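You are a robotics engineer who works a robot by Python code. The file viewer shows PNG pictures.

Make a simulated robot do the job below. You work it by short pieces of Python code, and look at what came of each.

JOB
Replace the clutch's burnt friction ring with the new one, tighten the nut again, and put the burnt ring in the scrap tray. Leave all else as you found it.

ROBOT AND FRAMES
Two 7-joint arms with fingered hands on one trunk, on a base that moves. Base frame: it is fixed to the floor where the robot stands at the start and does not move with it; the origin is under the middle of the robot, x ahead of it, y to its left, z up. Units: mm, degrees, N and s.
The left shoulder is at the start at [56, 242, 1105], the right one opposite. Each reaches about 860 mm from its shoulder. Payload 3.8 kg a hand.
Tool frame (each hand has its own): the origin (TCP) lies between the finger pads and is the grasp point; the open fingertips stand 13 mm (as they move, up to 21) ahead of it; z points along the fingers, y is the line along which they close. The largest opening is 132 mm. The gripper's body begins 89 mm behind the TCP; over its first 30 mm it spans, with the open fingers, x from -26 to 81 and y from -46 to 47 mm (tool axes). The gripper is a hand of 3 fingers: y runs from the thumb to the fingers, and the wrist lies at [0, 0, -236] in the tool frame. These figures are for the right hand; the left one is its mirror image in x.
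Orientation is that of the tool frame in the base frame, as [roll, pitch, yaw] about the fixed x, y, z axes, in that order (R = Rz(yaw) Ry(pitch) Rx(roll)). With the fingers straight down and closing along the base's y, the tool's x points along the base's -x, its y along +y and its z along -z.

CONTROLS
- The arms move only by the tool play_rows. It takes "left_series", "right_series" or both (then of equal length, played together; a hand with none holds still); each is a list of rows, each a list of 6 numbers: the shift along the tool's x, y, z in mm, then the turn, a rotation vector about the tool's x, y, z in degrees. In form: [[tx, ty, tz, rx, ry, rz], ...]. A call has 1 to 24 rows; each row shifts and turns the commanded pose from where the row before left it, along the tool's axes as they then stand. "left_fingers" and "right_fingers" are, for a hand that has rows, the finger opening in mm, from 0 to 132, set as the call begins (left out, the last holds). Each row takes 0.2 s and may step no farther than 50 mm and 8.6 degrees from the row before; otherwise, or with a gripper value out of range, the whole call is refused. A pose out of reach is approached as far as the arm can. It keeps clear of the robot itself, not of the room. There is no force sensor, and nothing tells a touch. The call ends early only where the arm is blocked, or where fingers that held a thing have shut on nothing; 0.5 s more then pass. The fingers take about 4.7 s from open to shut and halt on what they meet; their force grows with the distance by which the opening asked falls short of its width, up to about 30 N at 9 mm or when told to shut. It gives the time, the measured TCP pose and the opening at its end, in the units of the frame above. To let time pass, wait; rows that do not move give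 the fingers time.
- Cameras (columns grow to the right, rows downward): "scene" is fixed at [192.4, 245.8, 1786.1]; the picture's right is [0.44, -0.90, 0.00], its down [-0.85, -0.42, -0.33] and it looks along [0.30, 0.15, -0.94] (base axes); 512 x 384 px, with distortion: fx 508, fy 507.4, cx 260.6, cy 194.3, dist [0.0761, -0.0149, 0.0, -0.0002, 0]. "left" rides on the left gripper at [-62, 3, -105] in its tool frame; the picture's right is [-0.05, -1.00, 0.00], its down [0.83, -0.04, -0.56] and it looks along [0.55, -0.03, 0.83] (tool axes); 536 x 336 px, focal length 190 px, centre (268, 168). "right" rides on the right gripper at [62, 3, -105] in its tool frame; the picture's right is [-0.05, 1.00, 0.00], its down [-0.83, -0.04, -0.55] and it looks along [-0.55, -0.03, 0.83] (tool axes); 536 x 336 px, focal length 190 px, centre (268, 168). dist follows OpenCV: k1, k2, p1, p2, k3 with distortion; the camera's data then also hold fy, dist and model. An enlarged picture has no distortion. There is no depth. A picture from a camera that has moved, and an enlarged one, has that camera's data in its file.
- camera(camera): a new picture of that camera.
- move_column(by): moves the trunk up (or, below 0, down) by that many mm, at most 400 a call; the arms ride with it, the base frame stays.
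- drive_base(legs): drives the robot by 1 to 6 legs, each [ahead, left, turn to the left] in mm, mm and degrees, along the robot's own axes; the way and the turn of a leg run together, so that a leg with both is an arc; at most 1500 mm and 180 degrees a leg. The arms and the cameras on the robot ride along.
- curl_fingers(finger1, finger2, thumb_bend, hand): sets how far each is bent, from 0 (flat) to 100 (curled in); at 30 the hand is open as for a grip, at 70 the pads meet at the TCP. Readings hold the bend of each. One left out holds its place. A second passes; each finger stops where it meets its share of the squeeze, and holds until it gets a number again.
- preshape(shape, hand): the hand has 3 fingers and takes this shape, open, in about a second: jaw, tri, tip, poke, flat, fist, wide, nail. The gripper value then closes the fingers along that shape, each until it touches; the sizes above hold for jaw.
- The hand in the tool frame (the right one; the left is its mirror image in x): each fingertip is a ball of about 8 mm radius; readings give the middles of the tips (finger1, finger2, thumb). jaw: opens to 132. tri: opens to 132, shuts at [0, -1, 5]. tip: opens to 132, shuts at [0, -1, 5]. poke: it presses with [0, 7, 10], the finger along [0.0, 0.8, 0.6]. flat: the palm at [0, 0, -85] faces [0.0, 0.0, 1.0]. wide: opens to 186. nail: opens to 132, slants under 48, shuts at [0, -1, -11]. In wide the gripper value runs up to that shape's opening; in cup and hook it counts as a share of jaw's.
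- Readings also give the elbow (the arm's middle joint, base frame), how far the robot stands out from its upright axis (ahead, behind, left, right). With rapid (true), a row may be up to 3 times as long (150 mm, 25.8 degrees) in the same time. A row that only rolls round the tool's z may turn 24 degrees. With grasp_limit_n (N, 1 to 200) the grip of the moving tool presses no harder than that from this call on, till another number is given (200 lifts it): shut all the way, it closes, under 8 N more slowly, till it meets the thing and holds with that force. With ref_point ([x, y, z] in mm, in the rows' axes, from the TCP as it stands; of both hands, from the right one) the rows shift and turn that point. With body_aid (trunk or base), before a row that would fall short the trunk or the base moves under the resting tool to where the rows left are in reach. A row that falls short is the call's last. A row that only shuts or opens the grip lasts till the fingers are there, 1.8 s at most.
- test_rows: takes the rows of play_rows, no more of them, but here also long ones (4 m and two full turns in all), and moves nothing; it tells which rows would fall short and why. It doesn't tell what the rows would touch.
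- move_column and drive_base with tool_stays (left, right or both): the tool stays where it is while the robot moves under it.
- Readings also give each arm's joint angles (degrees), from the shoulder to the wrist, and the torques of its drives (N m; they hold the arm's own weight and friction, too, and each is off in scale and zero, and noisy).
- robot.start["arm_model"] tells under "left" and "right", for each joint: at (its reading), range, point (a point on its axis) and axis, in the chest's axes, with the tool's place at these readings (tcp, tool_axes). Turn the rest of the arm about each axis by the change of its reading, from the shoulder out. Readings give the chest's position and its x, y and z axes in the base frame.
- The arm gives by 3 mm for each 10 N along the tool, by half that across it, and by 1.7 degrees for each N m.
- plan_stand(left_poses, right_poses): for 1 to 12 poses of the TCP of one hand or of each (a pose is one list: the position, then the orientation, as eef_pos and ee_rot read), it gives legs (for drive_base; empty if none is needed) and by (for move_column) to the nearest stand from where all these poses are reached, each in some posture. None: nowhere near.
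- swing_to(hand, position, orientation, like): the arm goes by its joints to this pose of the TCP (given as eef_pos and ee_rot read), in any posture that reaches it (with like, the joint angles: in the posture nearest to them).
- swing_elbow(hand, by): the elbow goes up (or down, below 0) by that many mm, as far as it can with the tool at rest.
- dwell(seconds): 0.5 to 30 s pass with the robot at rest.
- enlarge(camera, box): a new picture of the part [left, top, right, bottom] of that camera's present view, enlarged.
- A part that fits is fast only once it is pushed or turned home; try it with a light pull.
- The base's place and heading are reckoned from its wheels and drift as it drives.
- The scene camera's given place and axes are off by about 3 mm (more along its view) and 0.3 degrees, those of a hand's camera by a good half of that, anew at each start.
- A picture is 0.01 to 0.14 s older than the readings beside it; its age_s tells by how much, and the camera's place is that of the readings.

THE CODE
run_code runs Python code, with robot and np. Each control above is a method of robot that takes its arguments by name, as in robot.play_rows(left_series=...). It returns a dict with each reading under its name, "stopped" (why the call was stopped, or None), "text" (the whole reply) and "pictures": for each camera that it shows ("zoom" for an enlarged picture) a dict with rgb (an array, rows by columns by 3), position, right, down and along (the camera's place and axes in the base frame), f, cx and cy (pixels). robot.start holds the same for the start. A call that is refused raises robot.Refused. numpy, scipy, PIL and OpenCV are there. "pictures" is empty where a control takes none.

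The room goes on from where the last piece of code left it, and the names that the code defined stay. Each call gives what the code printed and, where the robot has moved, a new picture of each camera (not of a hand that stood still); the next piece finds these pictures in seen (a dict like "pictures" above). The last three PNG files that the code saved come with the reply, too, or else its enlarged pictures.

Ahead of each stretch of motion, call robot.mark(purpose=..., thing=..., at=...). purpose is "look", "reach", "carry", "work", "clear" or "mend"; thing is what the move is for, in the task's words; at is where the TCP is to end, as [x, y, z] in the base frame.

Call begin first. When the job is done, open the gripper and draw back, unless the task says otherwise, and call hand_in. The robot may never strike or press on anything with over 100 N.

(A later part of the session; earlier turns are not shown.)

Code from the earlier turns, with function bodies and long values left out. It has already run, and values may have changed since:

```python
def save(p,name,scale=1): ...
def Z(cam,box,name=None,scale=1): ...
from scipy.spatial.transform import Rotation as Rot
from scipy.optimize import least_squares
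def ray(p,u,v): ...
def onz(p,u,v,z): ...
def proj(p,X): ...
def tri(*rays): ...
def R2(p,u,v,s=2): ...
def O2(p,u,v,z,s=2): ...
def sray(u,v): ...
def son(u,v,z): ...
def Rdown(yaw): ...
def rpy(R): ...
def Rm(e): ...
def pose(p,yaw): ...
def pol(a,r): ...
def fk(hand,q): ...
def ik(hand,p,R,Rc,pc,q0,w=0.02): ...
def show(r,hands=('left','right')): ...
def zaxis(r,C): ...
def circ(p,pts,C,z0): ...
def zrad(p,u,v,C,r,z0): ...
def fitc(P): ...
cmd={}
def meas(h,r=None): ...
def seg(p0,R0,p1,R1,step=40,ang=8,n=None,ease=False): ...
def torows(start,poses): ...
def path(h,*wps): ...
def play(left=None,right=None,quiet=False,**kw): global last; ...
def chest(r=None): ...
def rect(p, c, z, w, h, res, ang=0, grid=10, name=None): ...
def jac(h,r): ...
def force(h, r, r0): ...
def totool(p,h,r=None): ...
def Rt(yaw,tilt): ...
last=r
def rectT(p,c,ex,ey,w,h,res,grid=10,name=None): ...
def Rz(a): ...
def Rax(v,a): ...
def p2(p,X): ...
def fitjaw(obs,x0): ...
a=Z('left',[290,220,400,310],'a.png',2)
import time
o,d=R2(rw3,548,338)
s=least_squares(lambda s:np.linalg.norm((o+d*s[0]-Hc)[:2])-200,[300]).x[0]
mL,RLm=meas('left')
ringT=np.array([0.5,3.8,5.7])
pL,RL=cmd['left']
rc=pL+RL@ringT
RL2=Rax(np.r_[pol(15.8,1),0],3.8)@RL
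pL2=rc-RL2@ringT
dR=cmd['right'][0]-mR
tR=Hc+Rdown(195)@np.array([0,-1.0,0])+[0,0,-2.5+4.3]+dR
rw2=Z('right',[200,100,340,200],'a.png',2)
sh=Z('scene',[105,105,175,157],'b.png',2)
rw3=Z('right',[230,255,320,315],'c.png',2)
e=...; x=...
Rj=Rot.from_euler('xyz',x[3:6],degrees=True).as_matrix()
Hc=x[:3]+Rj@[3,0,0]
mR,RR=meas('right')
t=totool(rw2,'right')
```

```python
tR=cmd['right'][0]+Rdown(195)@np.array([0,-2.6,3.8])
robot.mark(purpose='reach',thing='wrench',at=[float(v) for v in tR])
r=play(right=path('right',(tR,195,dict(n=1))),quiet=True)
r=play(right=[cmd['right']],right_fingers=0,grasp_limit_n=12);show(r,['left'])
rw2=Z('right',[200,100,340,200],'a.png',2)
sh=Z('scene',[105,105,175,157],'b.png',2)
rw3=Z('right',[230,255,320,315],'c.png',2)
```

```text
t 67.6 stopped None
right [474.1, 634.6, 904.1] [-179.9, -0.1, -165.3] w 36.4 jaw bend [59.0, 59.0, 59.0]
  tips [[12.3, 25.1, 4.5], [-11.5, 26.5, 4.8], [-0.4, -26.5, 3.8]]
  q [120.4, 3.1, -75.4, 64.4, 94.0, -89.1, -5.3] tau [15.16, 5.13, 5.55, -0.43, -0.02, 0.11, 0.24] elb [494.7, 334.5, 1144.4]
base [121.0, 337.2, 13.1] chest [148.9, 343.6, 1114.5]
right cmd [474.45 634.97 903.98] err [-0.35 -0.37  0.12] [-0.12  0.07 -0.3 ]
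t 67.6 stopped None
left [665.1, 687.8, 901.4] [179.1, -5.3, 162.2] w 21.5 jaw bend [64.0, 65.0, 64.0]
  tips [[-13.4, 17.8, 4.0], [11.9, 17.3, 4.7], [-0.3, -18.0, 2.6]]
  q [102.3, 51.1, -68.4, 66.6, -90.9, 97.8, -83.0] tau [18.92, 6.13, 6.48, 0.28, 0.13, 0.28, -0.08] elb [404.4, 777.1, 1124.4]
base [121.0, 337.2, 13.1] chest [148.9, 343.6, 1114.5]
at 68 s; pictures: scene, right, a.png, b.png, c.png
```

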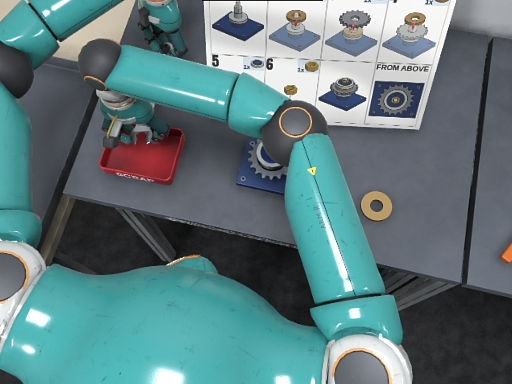

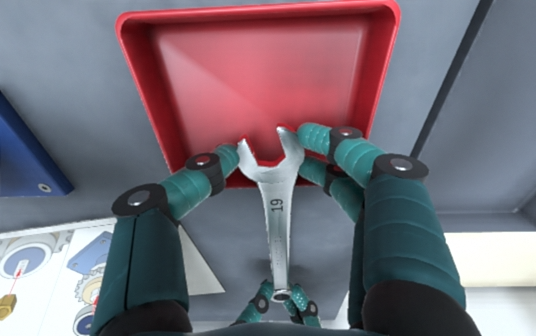

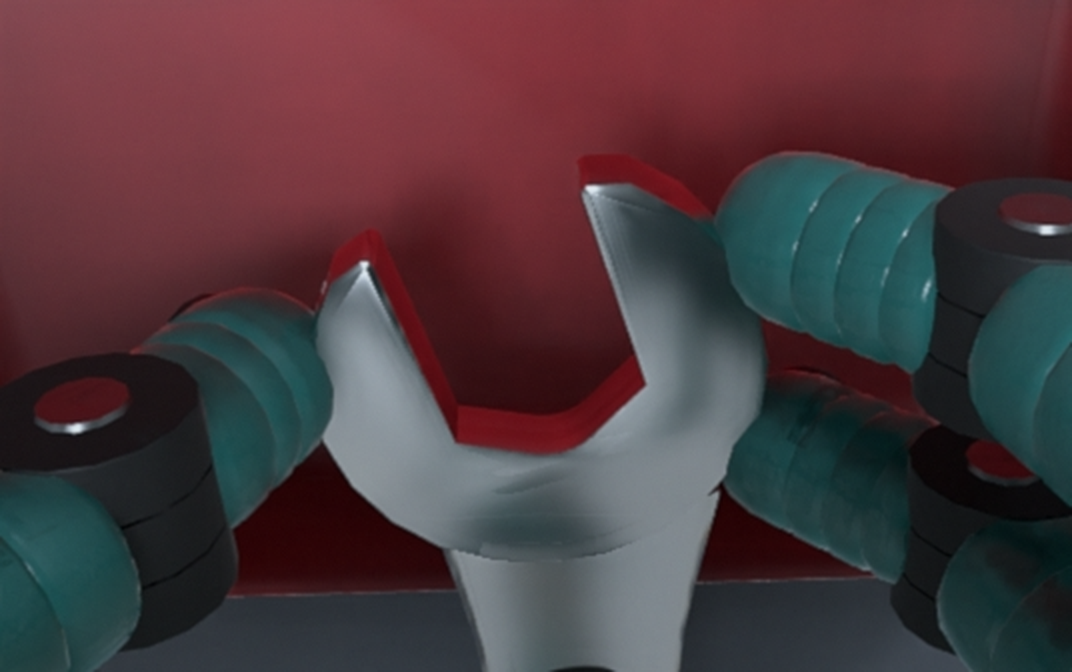

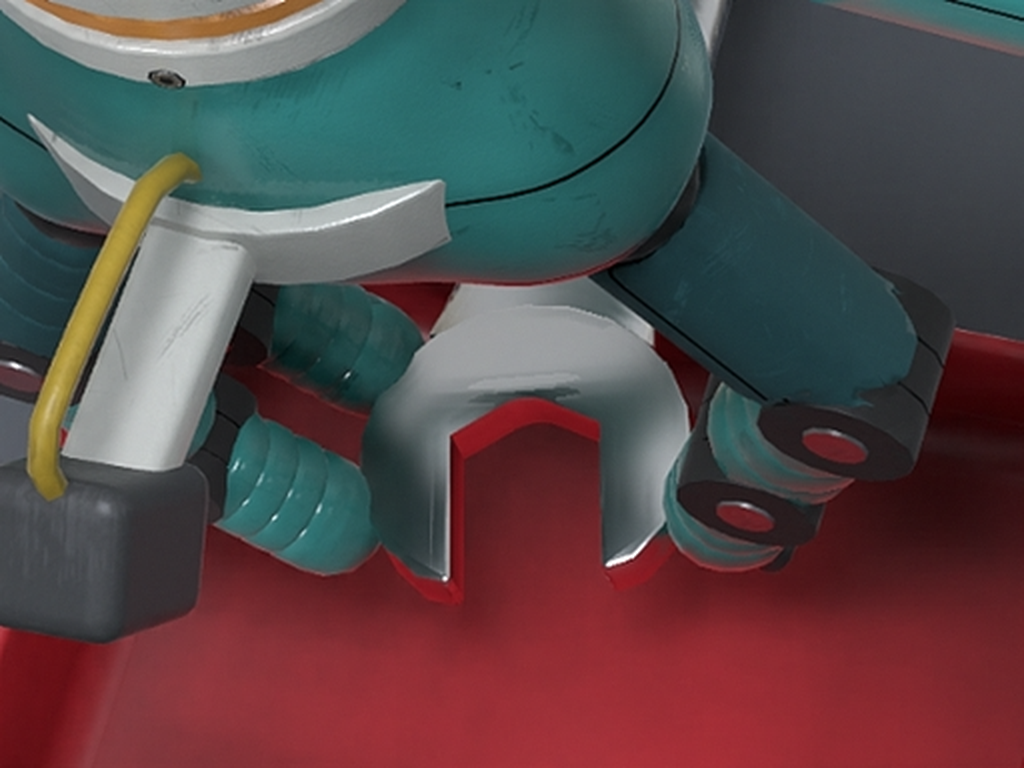

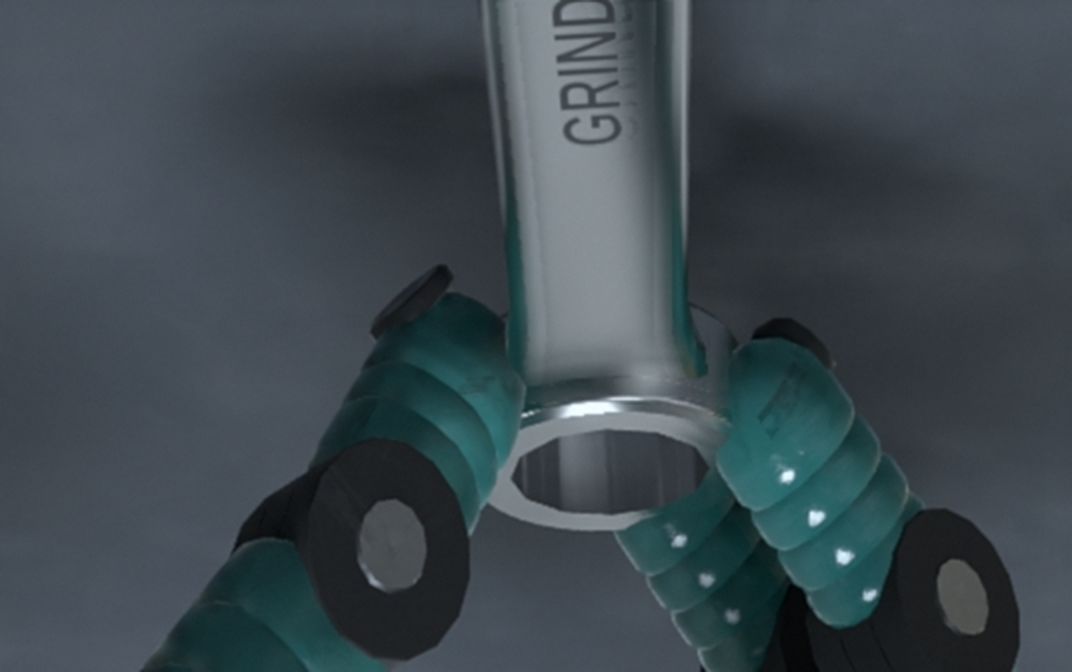

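```python
x,e=fitjaw([(sh,{'tipL':(448,582),'inL':(449,434),'inR':(598,421),'tipR':(604,569),'inLb':(464,456),'tipLb':(463,604),'tipRb':(617,593)},1),
            (rw2,{'tipL':(581,184),'inL':(646,385),'inR':(455,442),'tipR':(369,256),'tipLb':(578,157),'inRb':(458,405),'tipRb':(377,225)},0)],[470,638,905,0,0,30])
print(x,e)
mR,RR=meas('right');Rj=Rot.from_euler('xyz',x[3:6],degrees=True).as_matrix()
jT=RR.T@(x[:3]-mR);print('jaw in right tool',jT)
Wp=cmd['right'][0]+cmd['right'][1]@jT;Wy=x[5]+0.3
rel={h:(Rz(-Wy)@(cmd[h][0]-Wp),Rz(-Wy)@cmd[h][1]) for h in cmd}
rel['left']=(rel['left'][0]+[0,0,1.5],rel['left'][1])
def hands(Wl,hs=('left','right')):
    return {h:[(np.array(p)+Rz(y)@rel[h][0],Rz(y)@rel[h][1]) for p,y in Wl] for h in hs}
N=np.array([539.75,388.6]);nutA=13.4
from scipy.interpolate import PchipInterpolator as PC
pre=np.r_[N+pol(nutA+120,32),957]
kk=[0,2,5,12,20,24]
pp=PC(kk,np.array([np.r_[Wp,Wy],np.r_[Wp+[0,0,12],Wy],np.r_[Wp[0]+2,Wp[1]-15,945,Wy+7],[485,525,970,Wy+48],np.r_[N+pol(nutA+115,50),968,nutA+113],np.r_[pre,nutA+120]]))(np.arange(1,25))
H=hands([(v[:3],v[3]) for v in pp])
for h in H:
    rows=np.array(torows(cmd[h],H[h]));print(h,np.linalg.norm(rows[:,:3],axis=1).max(),np.linalg.norm(rows[:,3:],axis=1).max(),H[h][-1][0])
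print(robot.test_rows(left_series=torows(cmd['left'],H['left']),right_series=torows(cmd['right'],H['right']))['text'])
Rc,pc=chest()
for h in H:
    q=np.array(last[h+'_joint angles'])
    for p,R in H[h][2::3]:
        q,e,el=ik(h,p,R,Rc,pc,q);print(h,np.round(p),np.round(q),np.round(el))
```

```text
[470.67 633.37 904.59  -0.97  -1.18  31.04   1.05   4.72   0.27] 1.3780913449953687
jaw in right tool [ 3.63 -0.32 -0.48]
left 24.404064475976465 6.977506478111408 [424.3  589.31 954.8 ]
right 15.670638832176019 6.977506478111407 [515.82 414.94 956.52]
every row is in reach
left fingertips at the last pose, as now bent (base frame): [[408.0, 603.0, 951.0], [406.0, 579.0, 952.0], [443.0, 588.0, 953.0]]
right fingertips at the last pose, as now bent (base frame): [[497.0, 392.0, 952.0], [485.0, 413.0, 952.0], [538.0, 426.0, 953.0]]
left [663. 689. 924.] [104.  51. -68.  66. -90. 100. -82.] [ 401.  775. 1135.]
left [653. 700. 948.] [105.  54. -67.  67. -88. 103. -73.] [ 393.  785. 1147.]
left [623. 709. 962.] [104.  61. -65.  76. -85. 104. -53.] [ 368.  812. 1152.]
left [574. 705. 968.] [101.  69. -62.  90. -80. 102. -27.] [ 331.  843. 1155.]
left [515. 683. 968.] [ 97.  77. -59. 107. -76.  98.   2.] [ 291.  868. 1159.]
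left [459. 640. 967.] [ 96.  81. -56. 123. -72.  94.  33.] [ 269.  878. 1165.]
left [432. 607. 964.] [ 96.  80. -55. 131. -72.  92.  52.] [ 275.  875. 1164.]
left [424. 589. 955.] [ 96.  78. -55. 133. -74.  91.  61.] [ 285.  871. 1158.]
right [475. 633. 925.] [122.   4. -74.  64.  95. -91.  -7.] [ 493.  334. 1155.]
right [477. 612. 950.] [123.   9. -72.  70.  97. -93. -15.] [ 506.  315. 1169.]
right [481. 572. 964.] [122.  16. -71.  81.  98. -94. -29.] [ 528.  278. 1176.]
right [486. 528. 970.] [120.  24. -70.  92.  99. -95. -46.] [ 546.  237. 1178.]
right [493. 487. 969.] [118.  31. -69. 100.  99. -95. -65.] [ 558.  197. 1176.]
right [502. 448. 968.] [116.  38. -68. 107. 100. -95. -84.] [ 565.  157. 1174.]
right [509. 426. 966.] [114.  42. -68. 110. 100. -95. -96.] [ 567.  134. 1172.]
right [516. 415. 957.] [ 113.   44.  -69.  111.   99.  -94. -101.] [ 568.  122. 1167.]
at 68 s; pictures: scene
```

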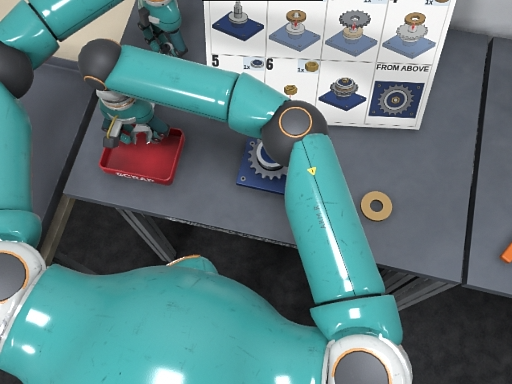

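```python
robot.mark(purpose='carry',thing='wrench',at=[float(v) for v in H['right'][-1][0]])
r=play(**H)
Wp,Wy=pre.copy(),nutA+120
rw2=Z('right',[190,80,350,195],'a.png',2)
sh=Z('scene',[225,115,305,175],'b.png',2)
lw=Z('left',[200,100,340,200],'c.png',2)
```

```text
t 72.9 stopped None
left [423.5, 590.4, 956.6] [178.7, -5.4, -95.8] w 21.5 jaw bend [64.0, 65.0, 64.0]
  tips [[-13.4, 17.8, 4.0], [11.9, 17.3, 4.7], [-0.3, -18.0, 2.6]]
  q [101.5, 79.7, -61.4, 133.7, -72.2, 87.7, 59.9] tau [10.72, 4.69, 6.77, -1.41, -0.07, -0.29, 0.03] elb [282.8, 870.4, 1175.3]
right [515.3, 413.2, 956.8] [179.9, 0.3, -63.2] w 36.6 jaw bend [59.0, 59.0, 59.0]
  tips [[12.3, 25.1, 4.5], [-11.5, 26.5, 4.8], [0.5, -27.5, 3.6]]
  q [109.6, 42.7, -64.3, 111.5, 97.3, -97.6, -100.2] tau [14.13, 2.78, 5.6, -0.71, -0.01, 0.28, 0.2] elb [572.1, 123.3, 1148.7]
base [121.0, 337.2, 13.1] chest [150.0, 344.1, 1113.7]
left cmd [424.3  589.31 954.8 ] err [-0.8   1.09  1.8 ] [ 0.09  0.28 -0.27]
right cmd [515.82 414.94 956.52] err [-0.52 -1.74  0.28] [ 0.22  0.23 -0.26]
at 73 s; pictures: scene, right, left, a.png, b.png, c.png
```

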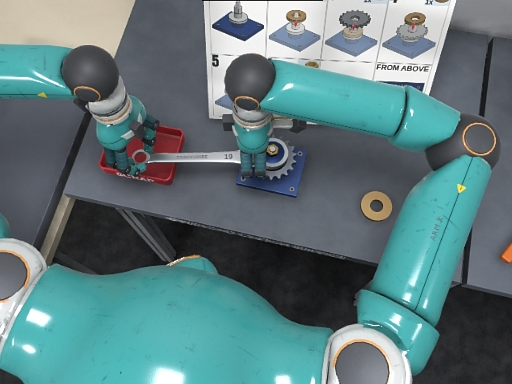

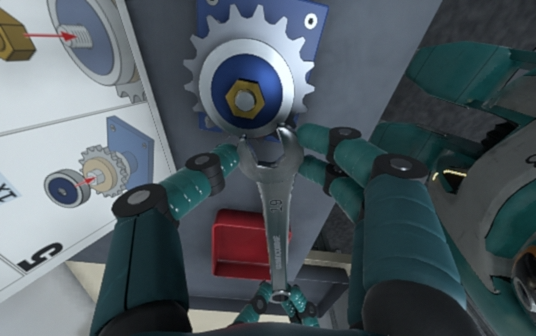

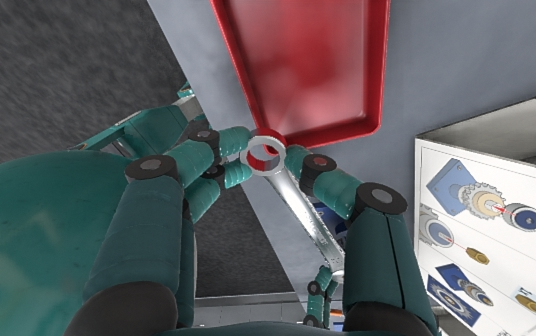

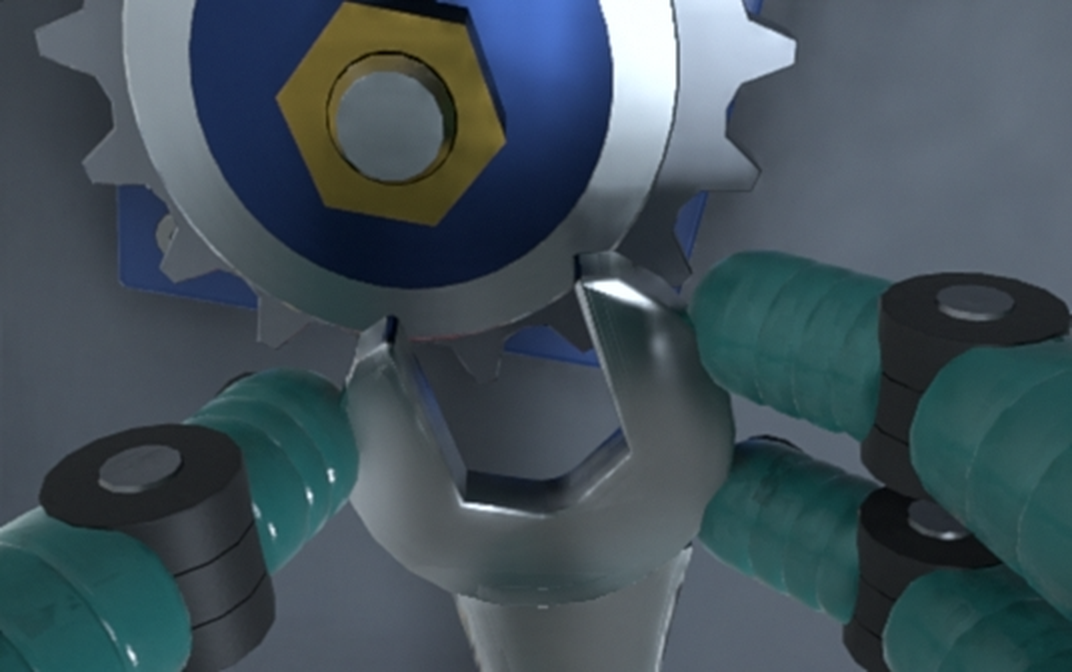

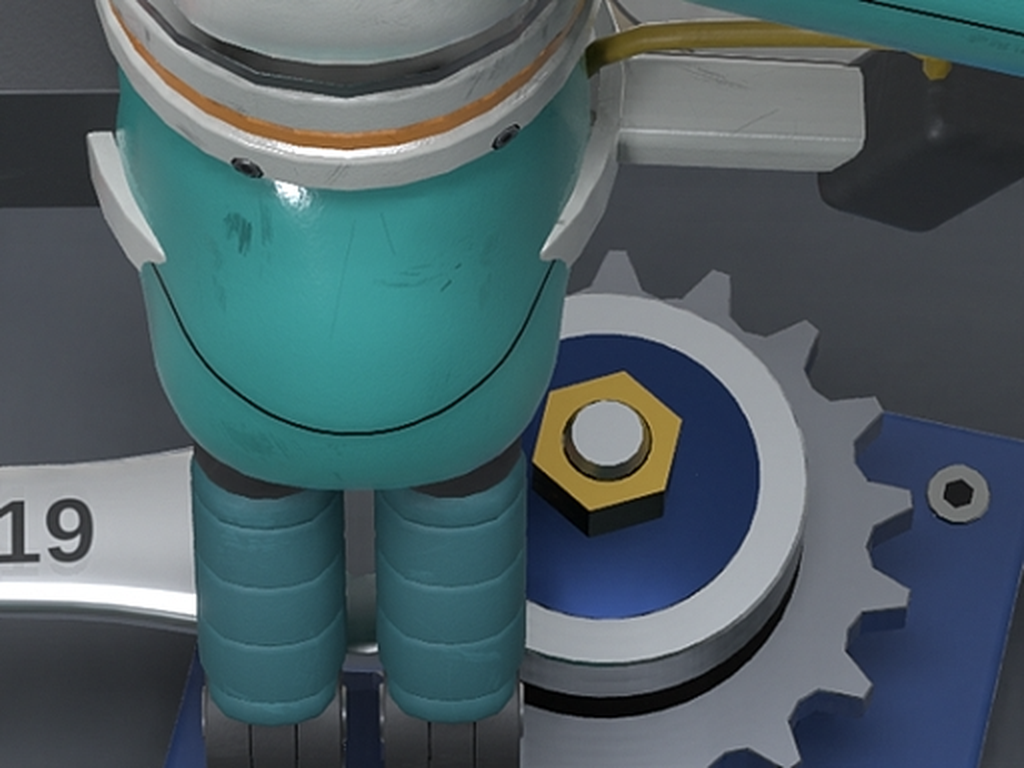

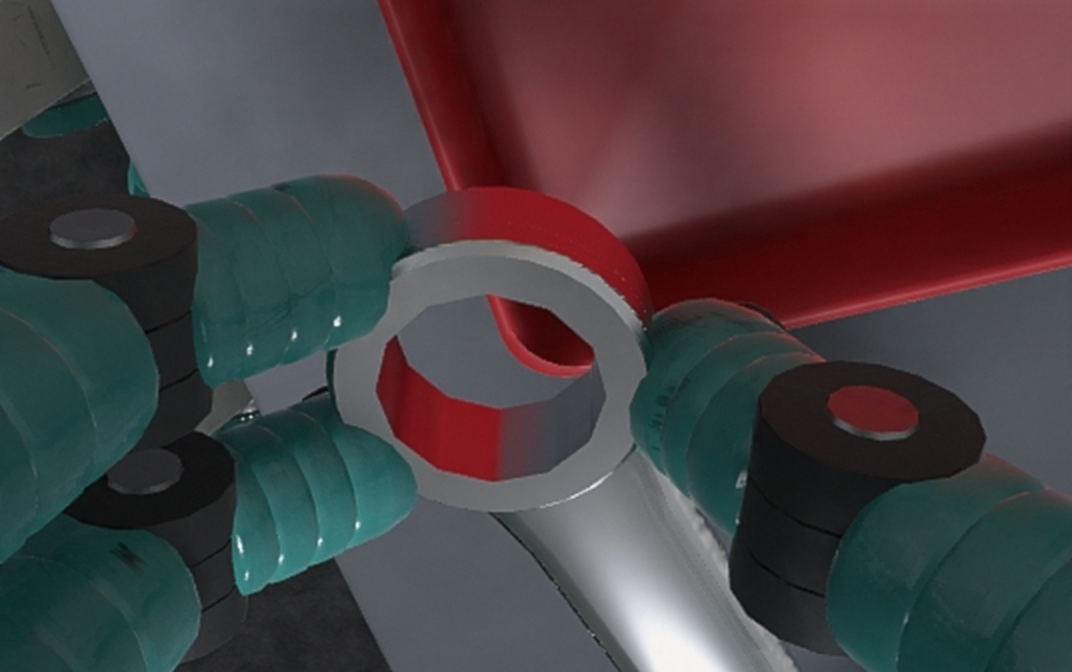

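```python
CAM={}
for h in ('left','right'):
    t=totool(robot.start['pictures'][h],h,robot.start);M=Rot.from_matrix(np.array([t['right'],t['down'],t['along']]).T).as_matrix()
    CAM[h]=dict(position=np.array([62. if h=='right' else -62.,3,-105]),right=M[:,0],down=M[:,1],along=M[:,2]);print(t['position'],np.round(M.T,4).tolist())
def camT(p,h='right'): return {**p,**CAM[h]}
def camC(p,h='right'):
    pc_,Rc_=cmd[h];c=CAM[h]
    return {**p,'position':pc_+Rc_@c['position'],**{k:Rc_@c[k] for k in ('right','down','along')}}
def fithex(p,pts,z0=952.4,rad=11.1):
    P=np.array([O2(p,u,v,z0) for u,v in pts]);c=P.mean(0);rr_=np.linalg.norm(P-c,axis=1)
    zc=p['position'][2];z=zc-(zc-z0)*rad/rr_.mean()
    an=np.degrees(np.arctan2((P-c)[:,1],(P-c)[:,0]));a=np.degrees(np.angle(np.exp(6j*np.radians(an)).mean()))/6
    return c,rr_.mean(),z,a
pc_=camC(rw2)
print(fithex(pc_,[(276,98),(345,1),(465,25),(505,142),(432,227),(324,206)]))
print('blue',fitc([O2(pc_,u,v,940.5) for u,v in [(189,60),(612,80),(410,288),(240,200),(570,210)]]),'plate',fitc([O2(pc_,u,v,940) for u,v in [(124,50),(679,80),(410,340),(200,245),(620,240)]]))
for z in (955,957): 
    J=np.array([O2(pc_,u,v,z) for u,v in [(578,279),(631,454),(465,504),(391,344)]]);print(z,J,np.linalg.norm(J[1]-J[2]))
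    print(fitc([O2(pc_,u,v,z) for u,v in [(735,430),(700,530),(530,603),(420,568),(365,515),(615,280)]]))
rect(pc_,N,952.4,90,60,0.08,133.4,grid=5,name='a.png');rect(pc_,N,956.5,90,60,0.08,133.4,grid=5,name='b.png');
```

```text
[ -62.1    2.6 -104.2] [[-0.0519, -0.9987, 0.0003], [0.8311, -0.0433, -0.5545], [0.5538, -0.0285, 0.8322]]
[  59.5    3.6 -106.4] [[-0.0526, 0.9986, -0.0008], [-0.8315, -0.0443, -0.5538], [-0.5531, -0.0285, 0.8326]]
(array([541.81, 388.44, 952.4 ]), np.float64(11.031745712508974), np.float64(951.7248590169384), np.float64(12.886857284081445))
blue (array([541.92, 388.36]), np.float64(21.924759827358), np.float64(0.011526042298151929)) plate (array([541.97, 388.43]), np.float64(28.849558371341892), np.float64(0.2540143810458732))
955 [[519.17 394.72 955.  ]
 [504.93 410.81 955.  ]
 [519.28 424.48 955.  ]
 [533.95 409.14 955.  ]] 19.815275035497994
(array([514.41, 414.65]), np.float64(21.529564410741887), np.float64(0.1443949651858079))
957 [[519.58 394.04 957.  ]
 [505.62 409.83 957.  ]
 [519.7  423.23 957.  ]
 [534.09 408.19 957.  ]] 19.443230941169343
(array([514.92, 413.59]), np.float64(21.125333468783225), np.float64(0.14168386004337713))
at 73 s; pictures: a.png, b.png
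```

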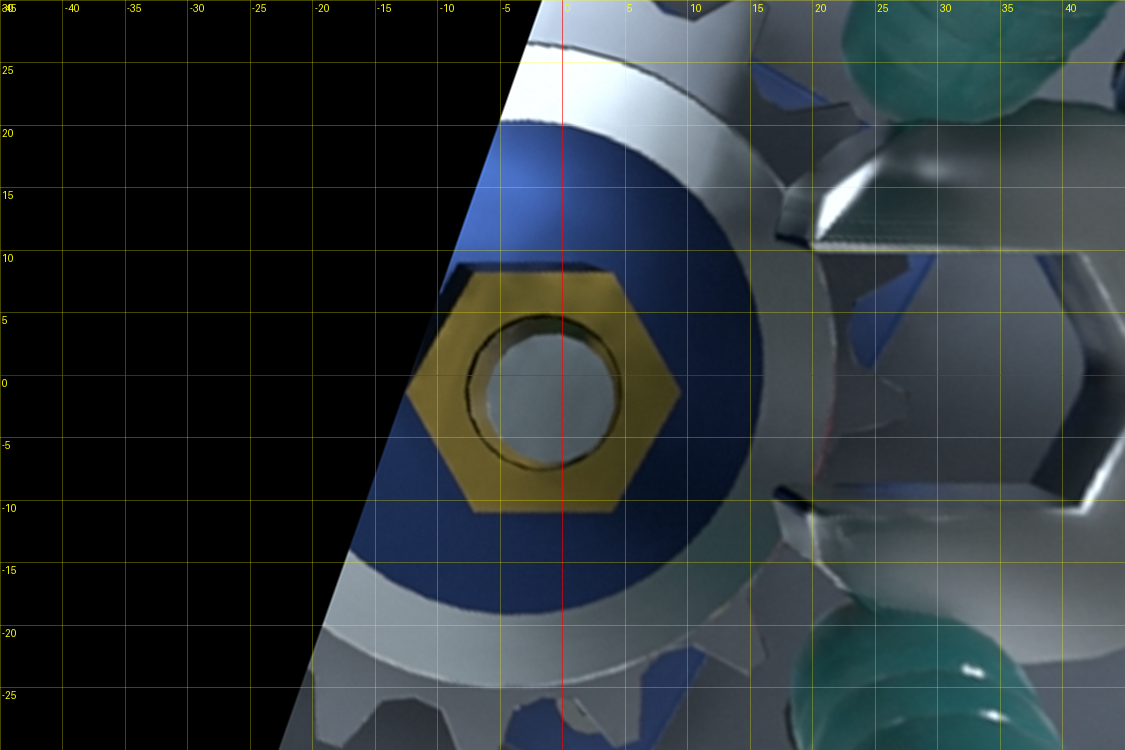

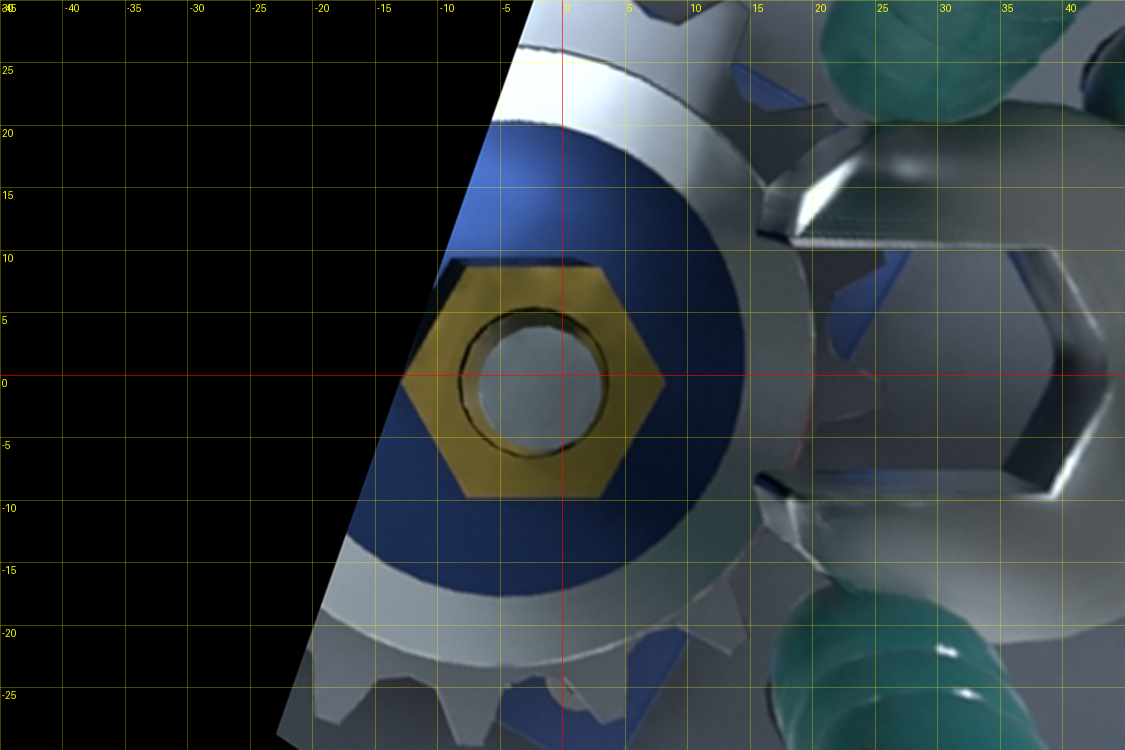

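```python
def wmove(da,db,dz,dy,n,hs=('left','right'),**kw):
    global Wp,Wy
    d=Rz(Wy)@np.array([da,db,dz]);H=hands([(Wp+d*s,Wy+dy*s) for s in np.arange(1,n+1)/n],hs)
    Wp=Wp+d;Wy+=dy
    return play(**H,**kw)
N=np.array([541.9,388.4])
robot.mark(purpose='carry',thing='wrench',at=[540,391,954])
r=wmove(-13,-1.55,-2.2,0.4,3)
rw2=Z('right',[190,80,350,195],'a.png',2);pc_=camC(rw2)
rect(pc_,N,952.4,60,45,0.05,133.4,grid=5,name='b.png');
```

```text
t 73.9 stopped None
left [433.9, 581.9, 953.7] [178.8, -5.6, -95.5] w 21.5 jaw bend [64.0, 65.0, 64.0]
  tips [[-13.4, 17.8, 4.0], [11.9, 17.3, 4.7], [-0.3, -18.0, 2.6]]
  q [101.7, 77.1, -61.9, 132.1, -73.3, 87.8, 61.1] tau [12.26, 4.24, 6.41, -1.6, -0.01, -0.46, 0.13] elb [294.7, 863.1, 1171.1]
right [524.5, 405.9, 953.5] [180.0, 0.2, -62.7] w 36.6 jaw bend [59.0, 59.0, 59.0]
  tips [[12.3, 25.1, 4.5], [-11.5, 26.5, 4.8], [0.5, -27.5, 3.6]]
  q [108.7, 44.2, -64.2, 111.2, 96.9, -97.6, -102.6] tau [14.34, 2.96, 6.14, -0.41, 0.17, 0.27, 0.13] elb [570.8, 113.3, 1147.5]
base [121.0, 337.2, 13.1] chest [150.2, 344.0, 1113.7]
left cmd [433.12 580.27 952.6 ] err [0.78 1.63 1.1 ] [-0.12  0.2  -0.36]
right cmd [525.86 406.54 954.32] err [-1.36 -0.64 -0.82] [ 0.18  0.09 -0.16]
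at 74 s; pictures: scene, right, left, a.png, b.png
```

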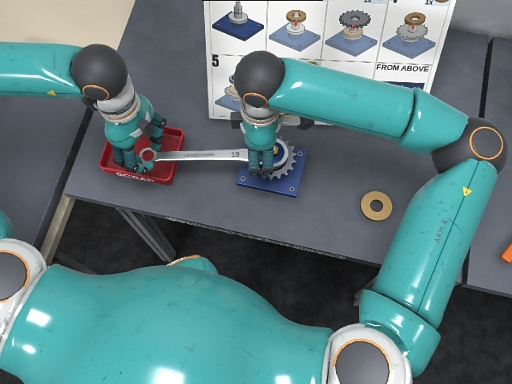

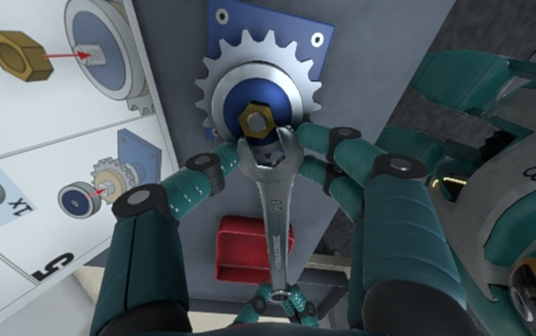

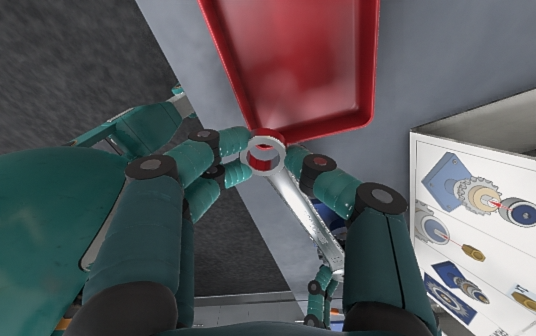

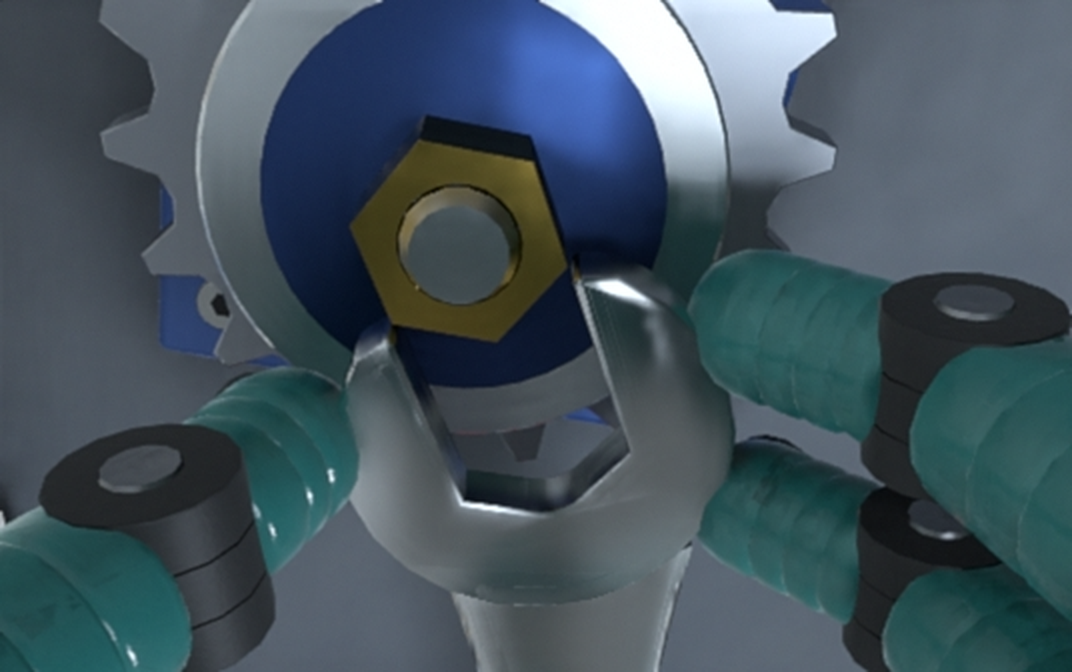

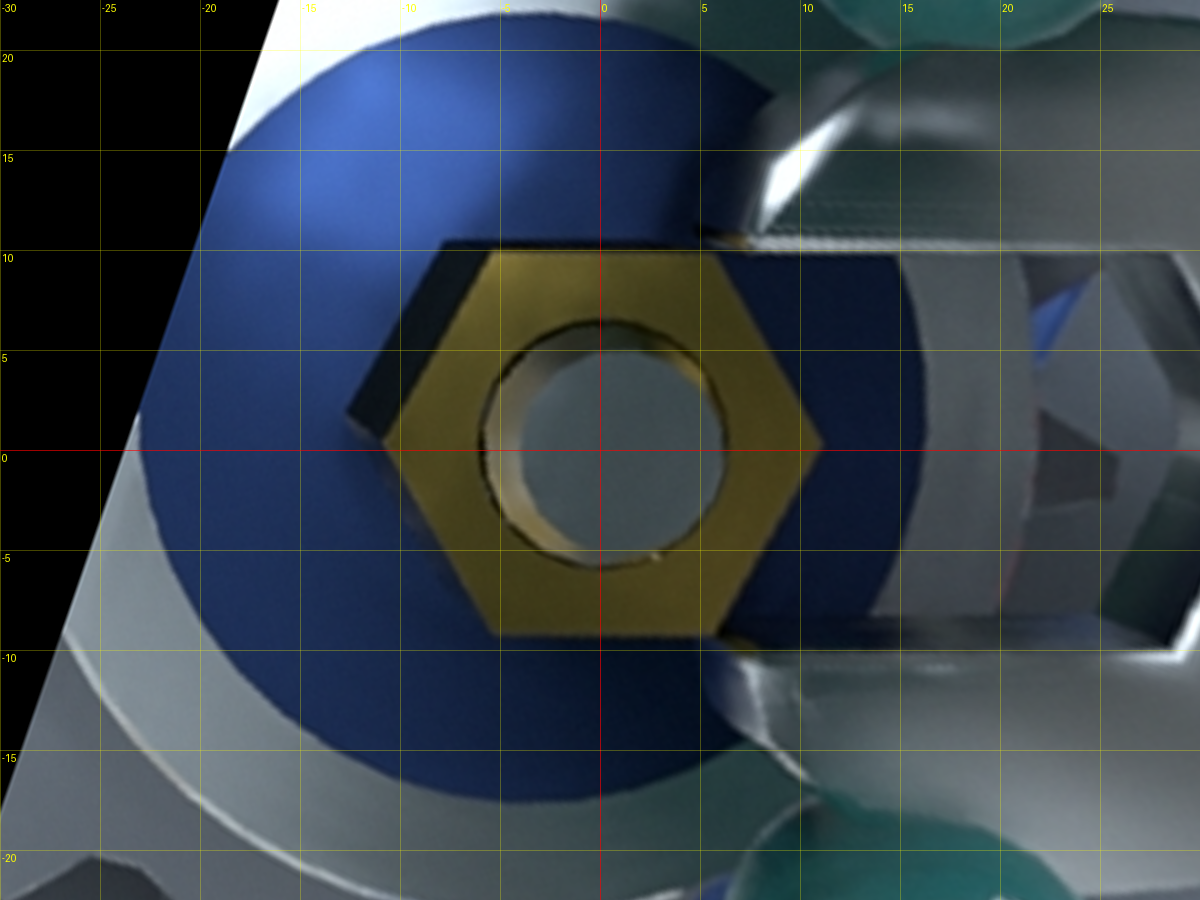

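```python
r0=last
r=wmove(-20.6,0.1,0,0.2,6);print(force('right',r,r0),force('left',r,r0))
rw2=Z('right',[190,80,350,195],'a.png',2);pc_=camC(rw2)
rect(pc_,N,952.4,60,45,0.05,133.4,grid=5,name='b.png');
```

```text
t 75.3 stopped None
left [445.0, 566.3, 952.6] [178.7, -5.2, -95.0] w 21.6 jaw bend [64.0, 65.0, 64.0]
  tips [[-11.6, 18.8, 5.8], [11.9, 17.3, 4.7], [-0.3, -18.0, 2.6]]
  q [103.0, 72.7, -62.8, 129.5, -74.3, 88.9, 63.3] tau [14.03, 3.65, 7.65, -1.65, -0.17, -1.3, 0.09] elb [317.4, 852.4, 1167.8]
right [537.1, 392.3, 954.0] [179.8, 0.2, -62.3] w 36.6 jaw bend [60.0, 59.0, 59.0]
  tips [[11.7, 25.3, 5.6], [-11.7, 26.2, 4.4], [0.5, -27.5, 3.6]]
  q [107.7, 46.8, -63.6, 111.1, 96.9, -97.9, -105.9] tau [15.08, 1.56, 6.05, -0.36, 0.15, 0.58, 0.22] elb [568.7, 99.2, 1145.7]
base [121.0, 337.2, 13.1] chest [150.1, 344.0, 1113.7]
left cmd [446.69 565.   952.6 ] err [-1.69  1.3  -0.  ] [ 0.29  0.27 -0.07]
right cmd [540.03 391.6  954.32] err [-2.93  0.7  -0.32] [0.08 0.27 0.04]
[-0.35  1.47 -0.32] [ 1.86 -2.88  2.69]
at 75 s; pictures: scene, right, left, a.png, b.png
```

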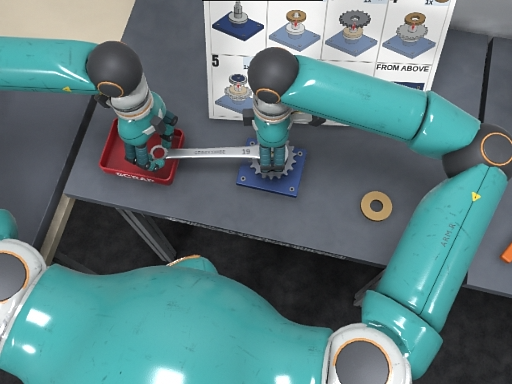

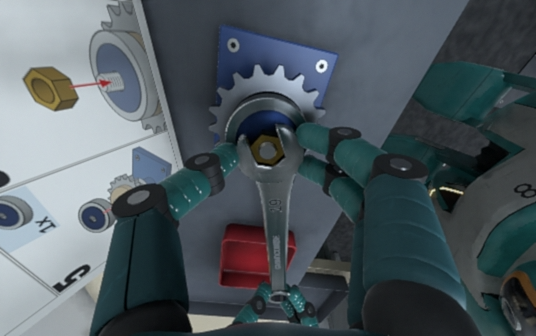

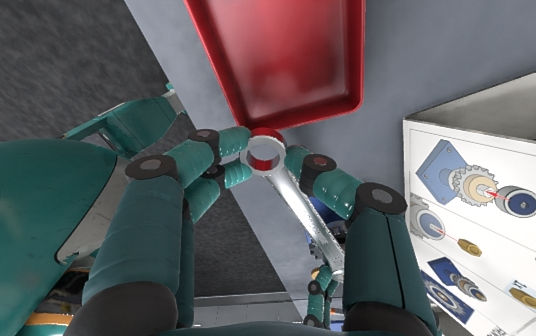

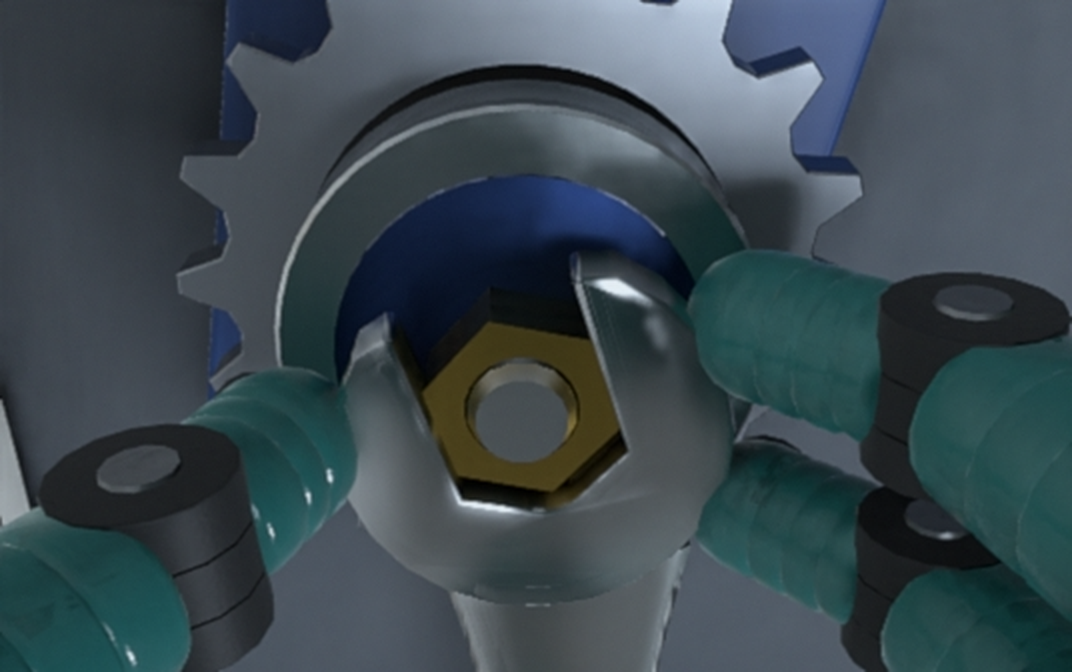

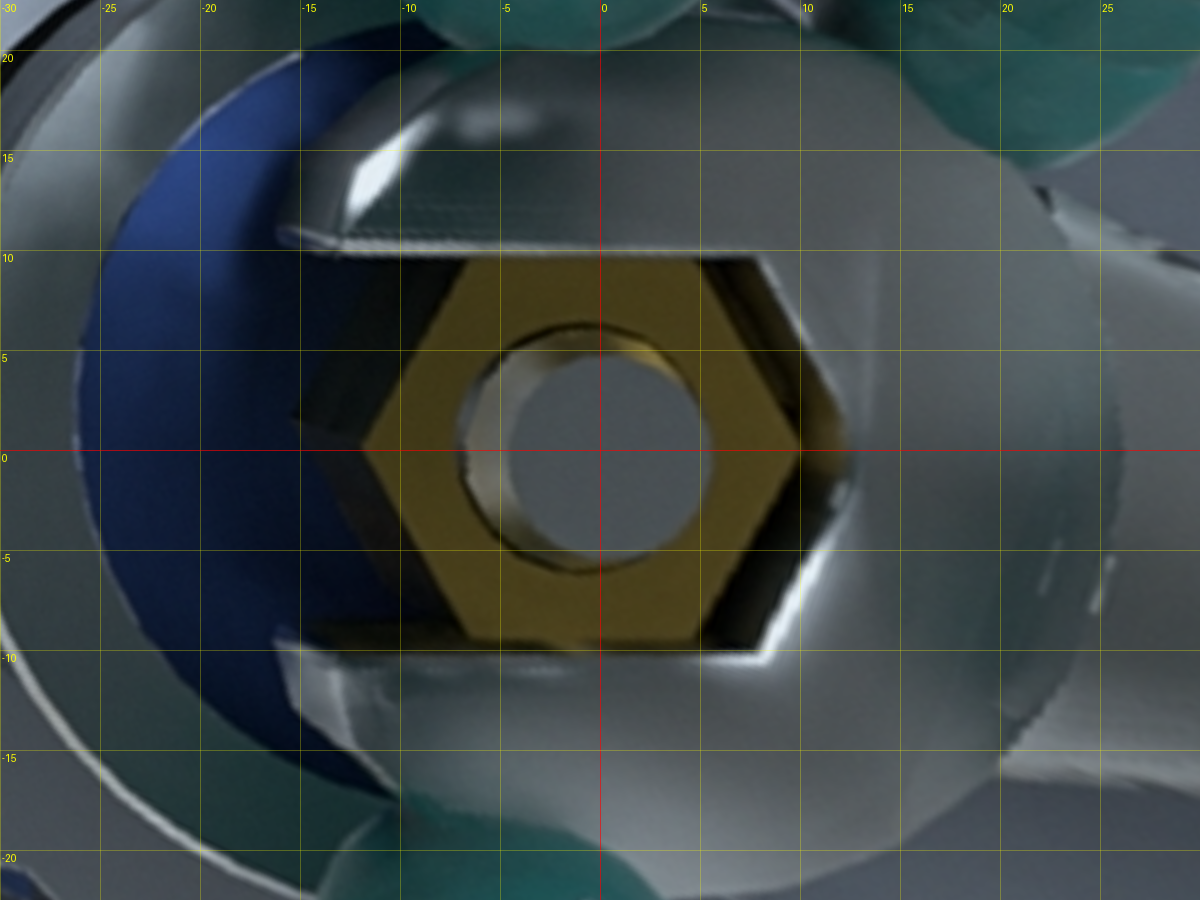

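```python
print(Wp,Wy)
Wengage=(Wp.copy(),Wy)
robot.mark(purpose='clear',thing='wrench',at=[540,392,972])
pR,RRc=cmd['right']
H=hands([(Wp,Wy)]*2+[(Wp+[0,0,-5.3*s],Wy) for s in (0.33,0.67,1)],['left']);Wp=Wp+[0,0,-5.3]
r=play(left=H['left'],right=[cmd['right']]*2+path('right',(pR+[0,0,18],None,dict(n=3))),right_fingers=54)
r0=last
robot.mark(purpose='work',thing='nut',at=[float(v) for v in hands([(Wp,Wy+50)],['left'])['left'][0][0]])
r=wmove(0,0,0,6,5,['left']);print(force('left',r,r0))
rw2=Z('right',[190,70,350,185],'a.png',2);pc_=camC(rw2)
rect(pc_,N,952.4,60,45,0.05,133.4,grid=5,name='b.png');
lw=Z('left',[200,100,340,200],'c.png',2)
```

```text
[542.01 388.53 954.8 ] 134.0
t 77.6 stopped None
left [447.0, 566.8, 949.4] [178.8, -5.3, -95.0] w 21.4 jaw bend [64.0, 65.0, 64.0]
  tips [[-11.6, 18.8, 5.8], [11.9, 17.3, 4.7], [-0.3, -18.0, 2.6]]
  q [102.4, 72.6, -63.0, 129.7, -75.0, 88.4, 63.3] tau [12.74, 3.34, 7.16, -1.17, -0.11, -1.2, 0.11] elb [317.3, 851.1, 1164.8]
right [538.2, 390.8, 971.2] [179.8, 0.1, -62.3] w 53.4 jaw bend [54.0, 54.0, 54.0]
  tips [[11.5, 35.3, 5.6], [-12.0, 35.0, 4.2], [-0.1, -35.9, 4.4]]
  q [109.2, 47.1, -62.3, 110.5, 98.8, -99.4, -106.1] tau [15.05, 3.05, 5.96, -0.75, -0.04, 0.07, 0.2] elb [569.1, 96.3, 1155.8]
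base [121.0, 337.2, 13.1] chest [149.8, 344.3, 1113.7]
left cmd [446.69 565.   947.3 ] err [0.31 1.8  2.1 ] [ 0.18  0.18 -0.06]
right cmd [540.03 391.6  972.32] err [-1.83 -0.8  -1.12] [-0.    0.22  0.04]
t 79.1 stopped None
left [428.2, 554.4, 948.4] [179.0, -5.6, -89.5] w 21.4 jaw bend [64.0, 65.0, 64.0]
  tips [[-11.6, 18.8, 5.8], [11.9, 17.3, 4.7], [-0.3, -18.0, 2.6]]
  q [102.8, 73.0, -62.6, 134.1, -75.2, 86.9, 73.0] tau [11.97, 2.89, 6.89, -1.4, -0.12, -0.99, 0.17] elb [316.7, 853.9, 1168.0]
base [121.0, 337.2, 13.1] chest [149.9, 344.2, 1113.7]
left cmd [428.76 554.07 947.3 ] err [-0.56  0.33  1.1 ] [-0.14 -0.01 -0.54]
[-0.12  0.63 -1.29]
at 79 s; pictures: scene, right, left, a.png, b.png, c.png
```

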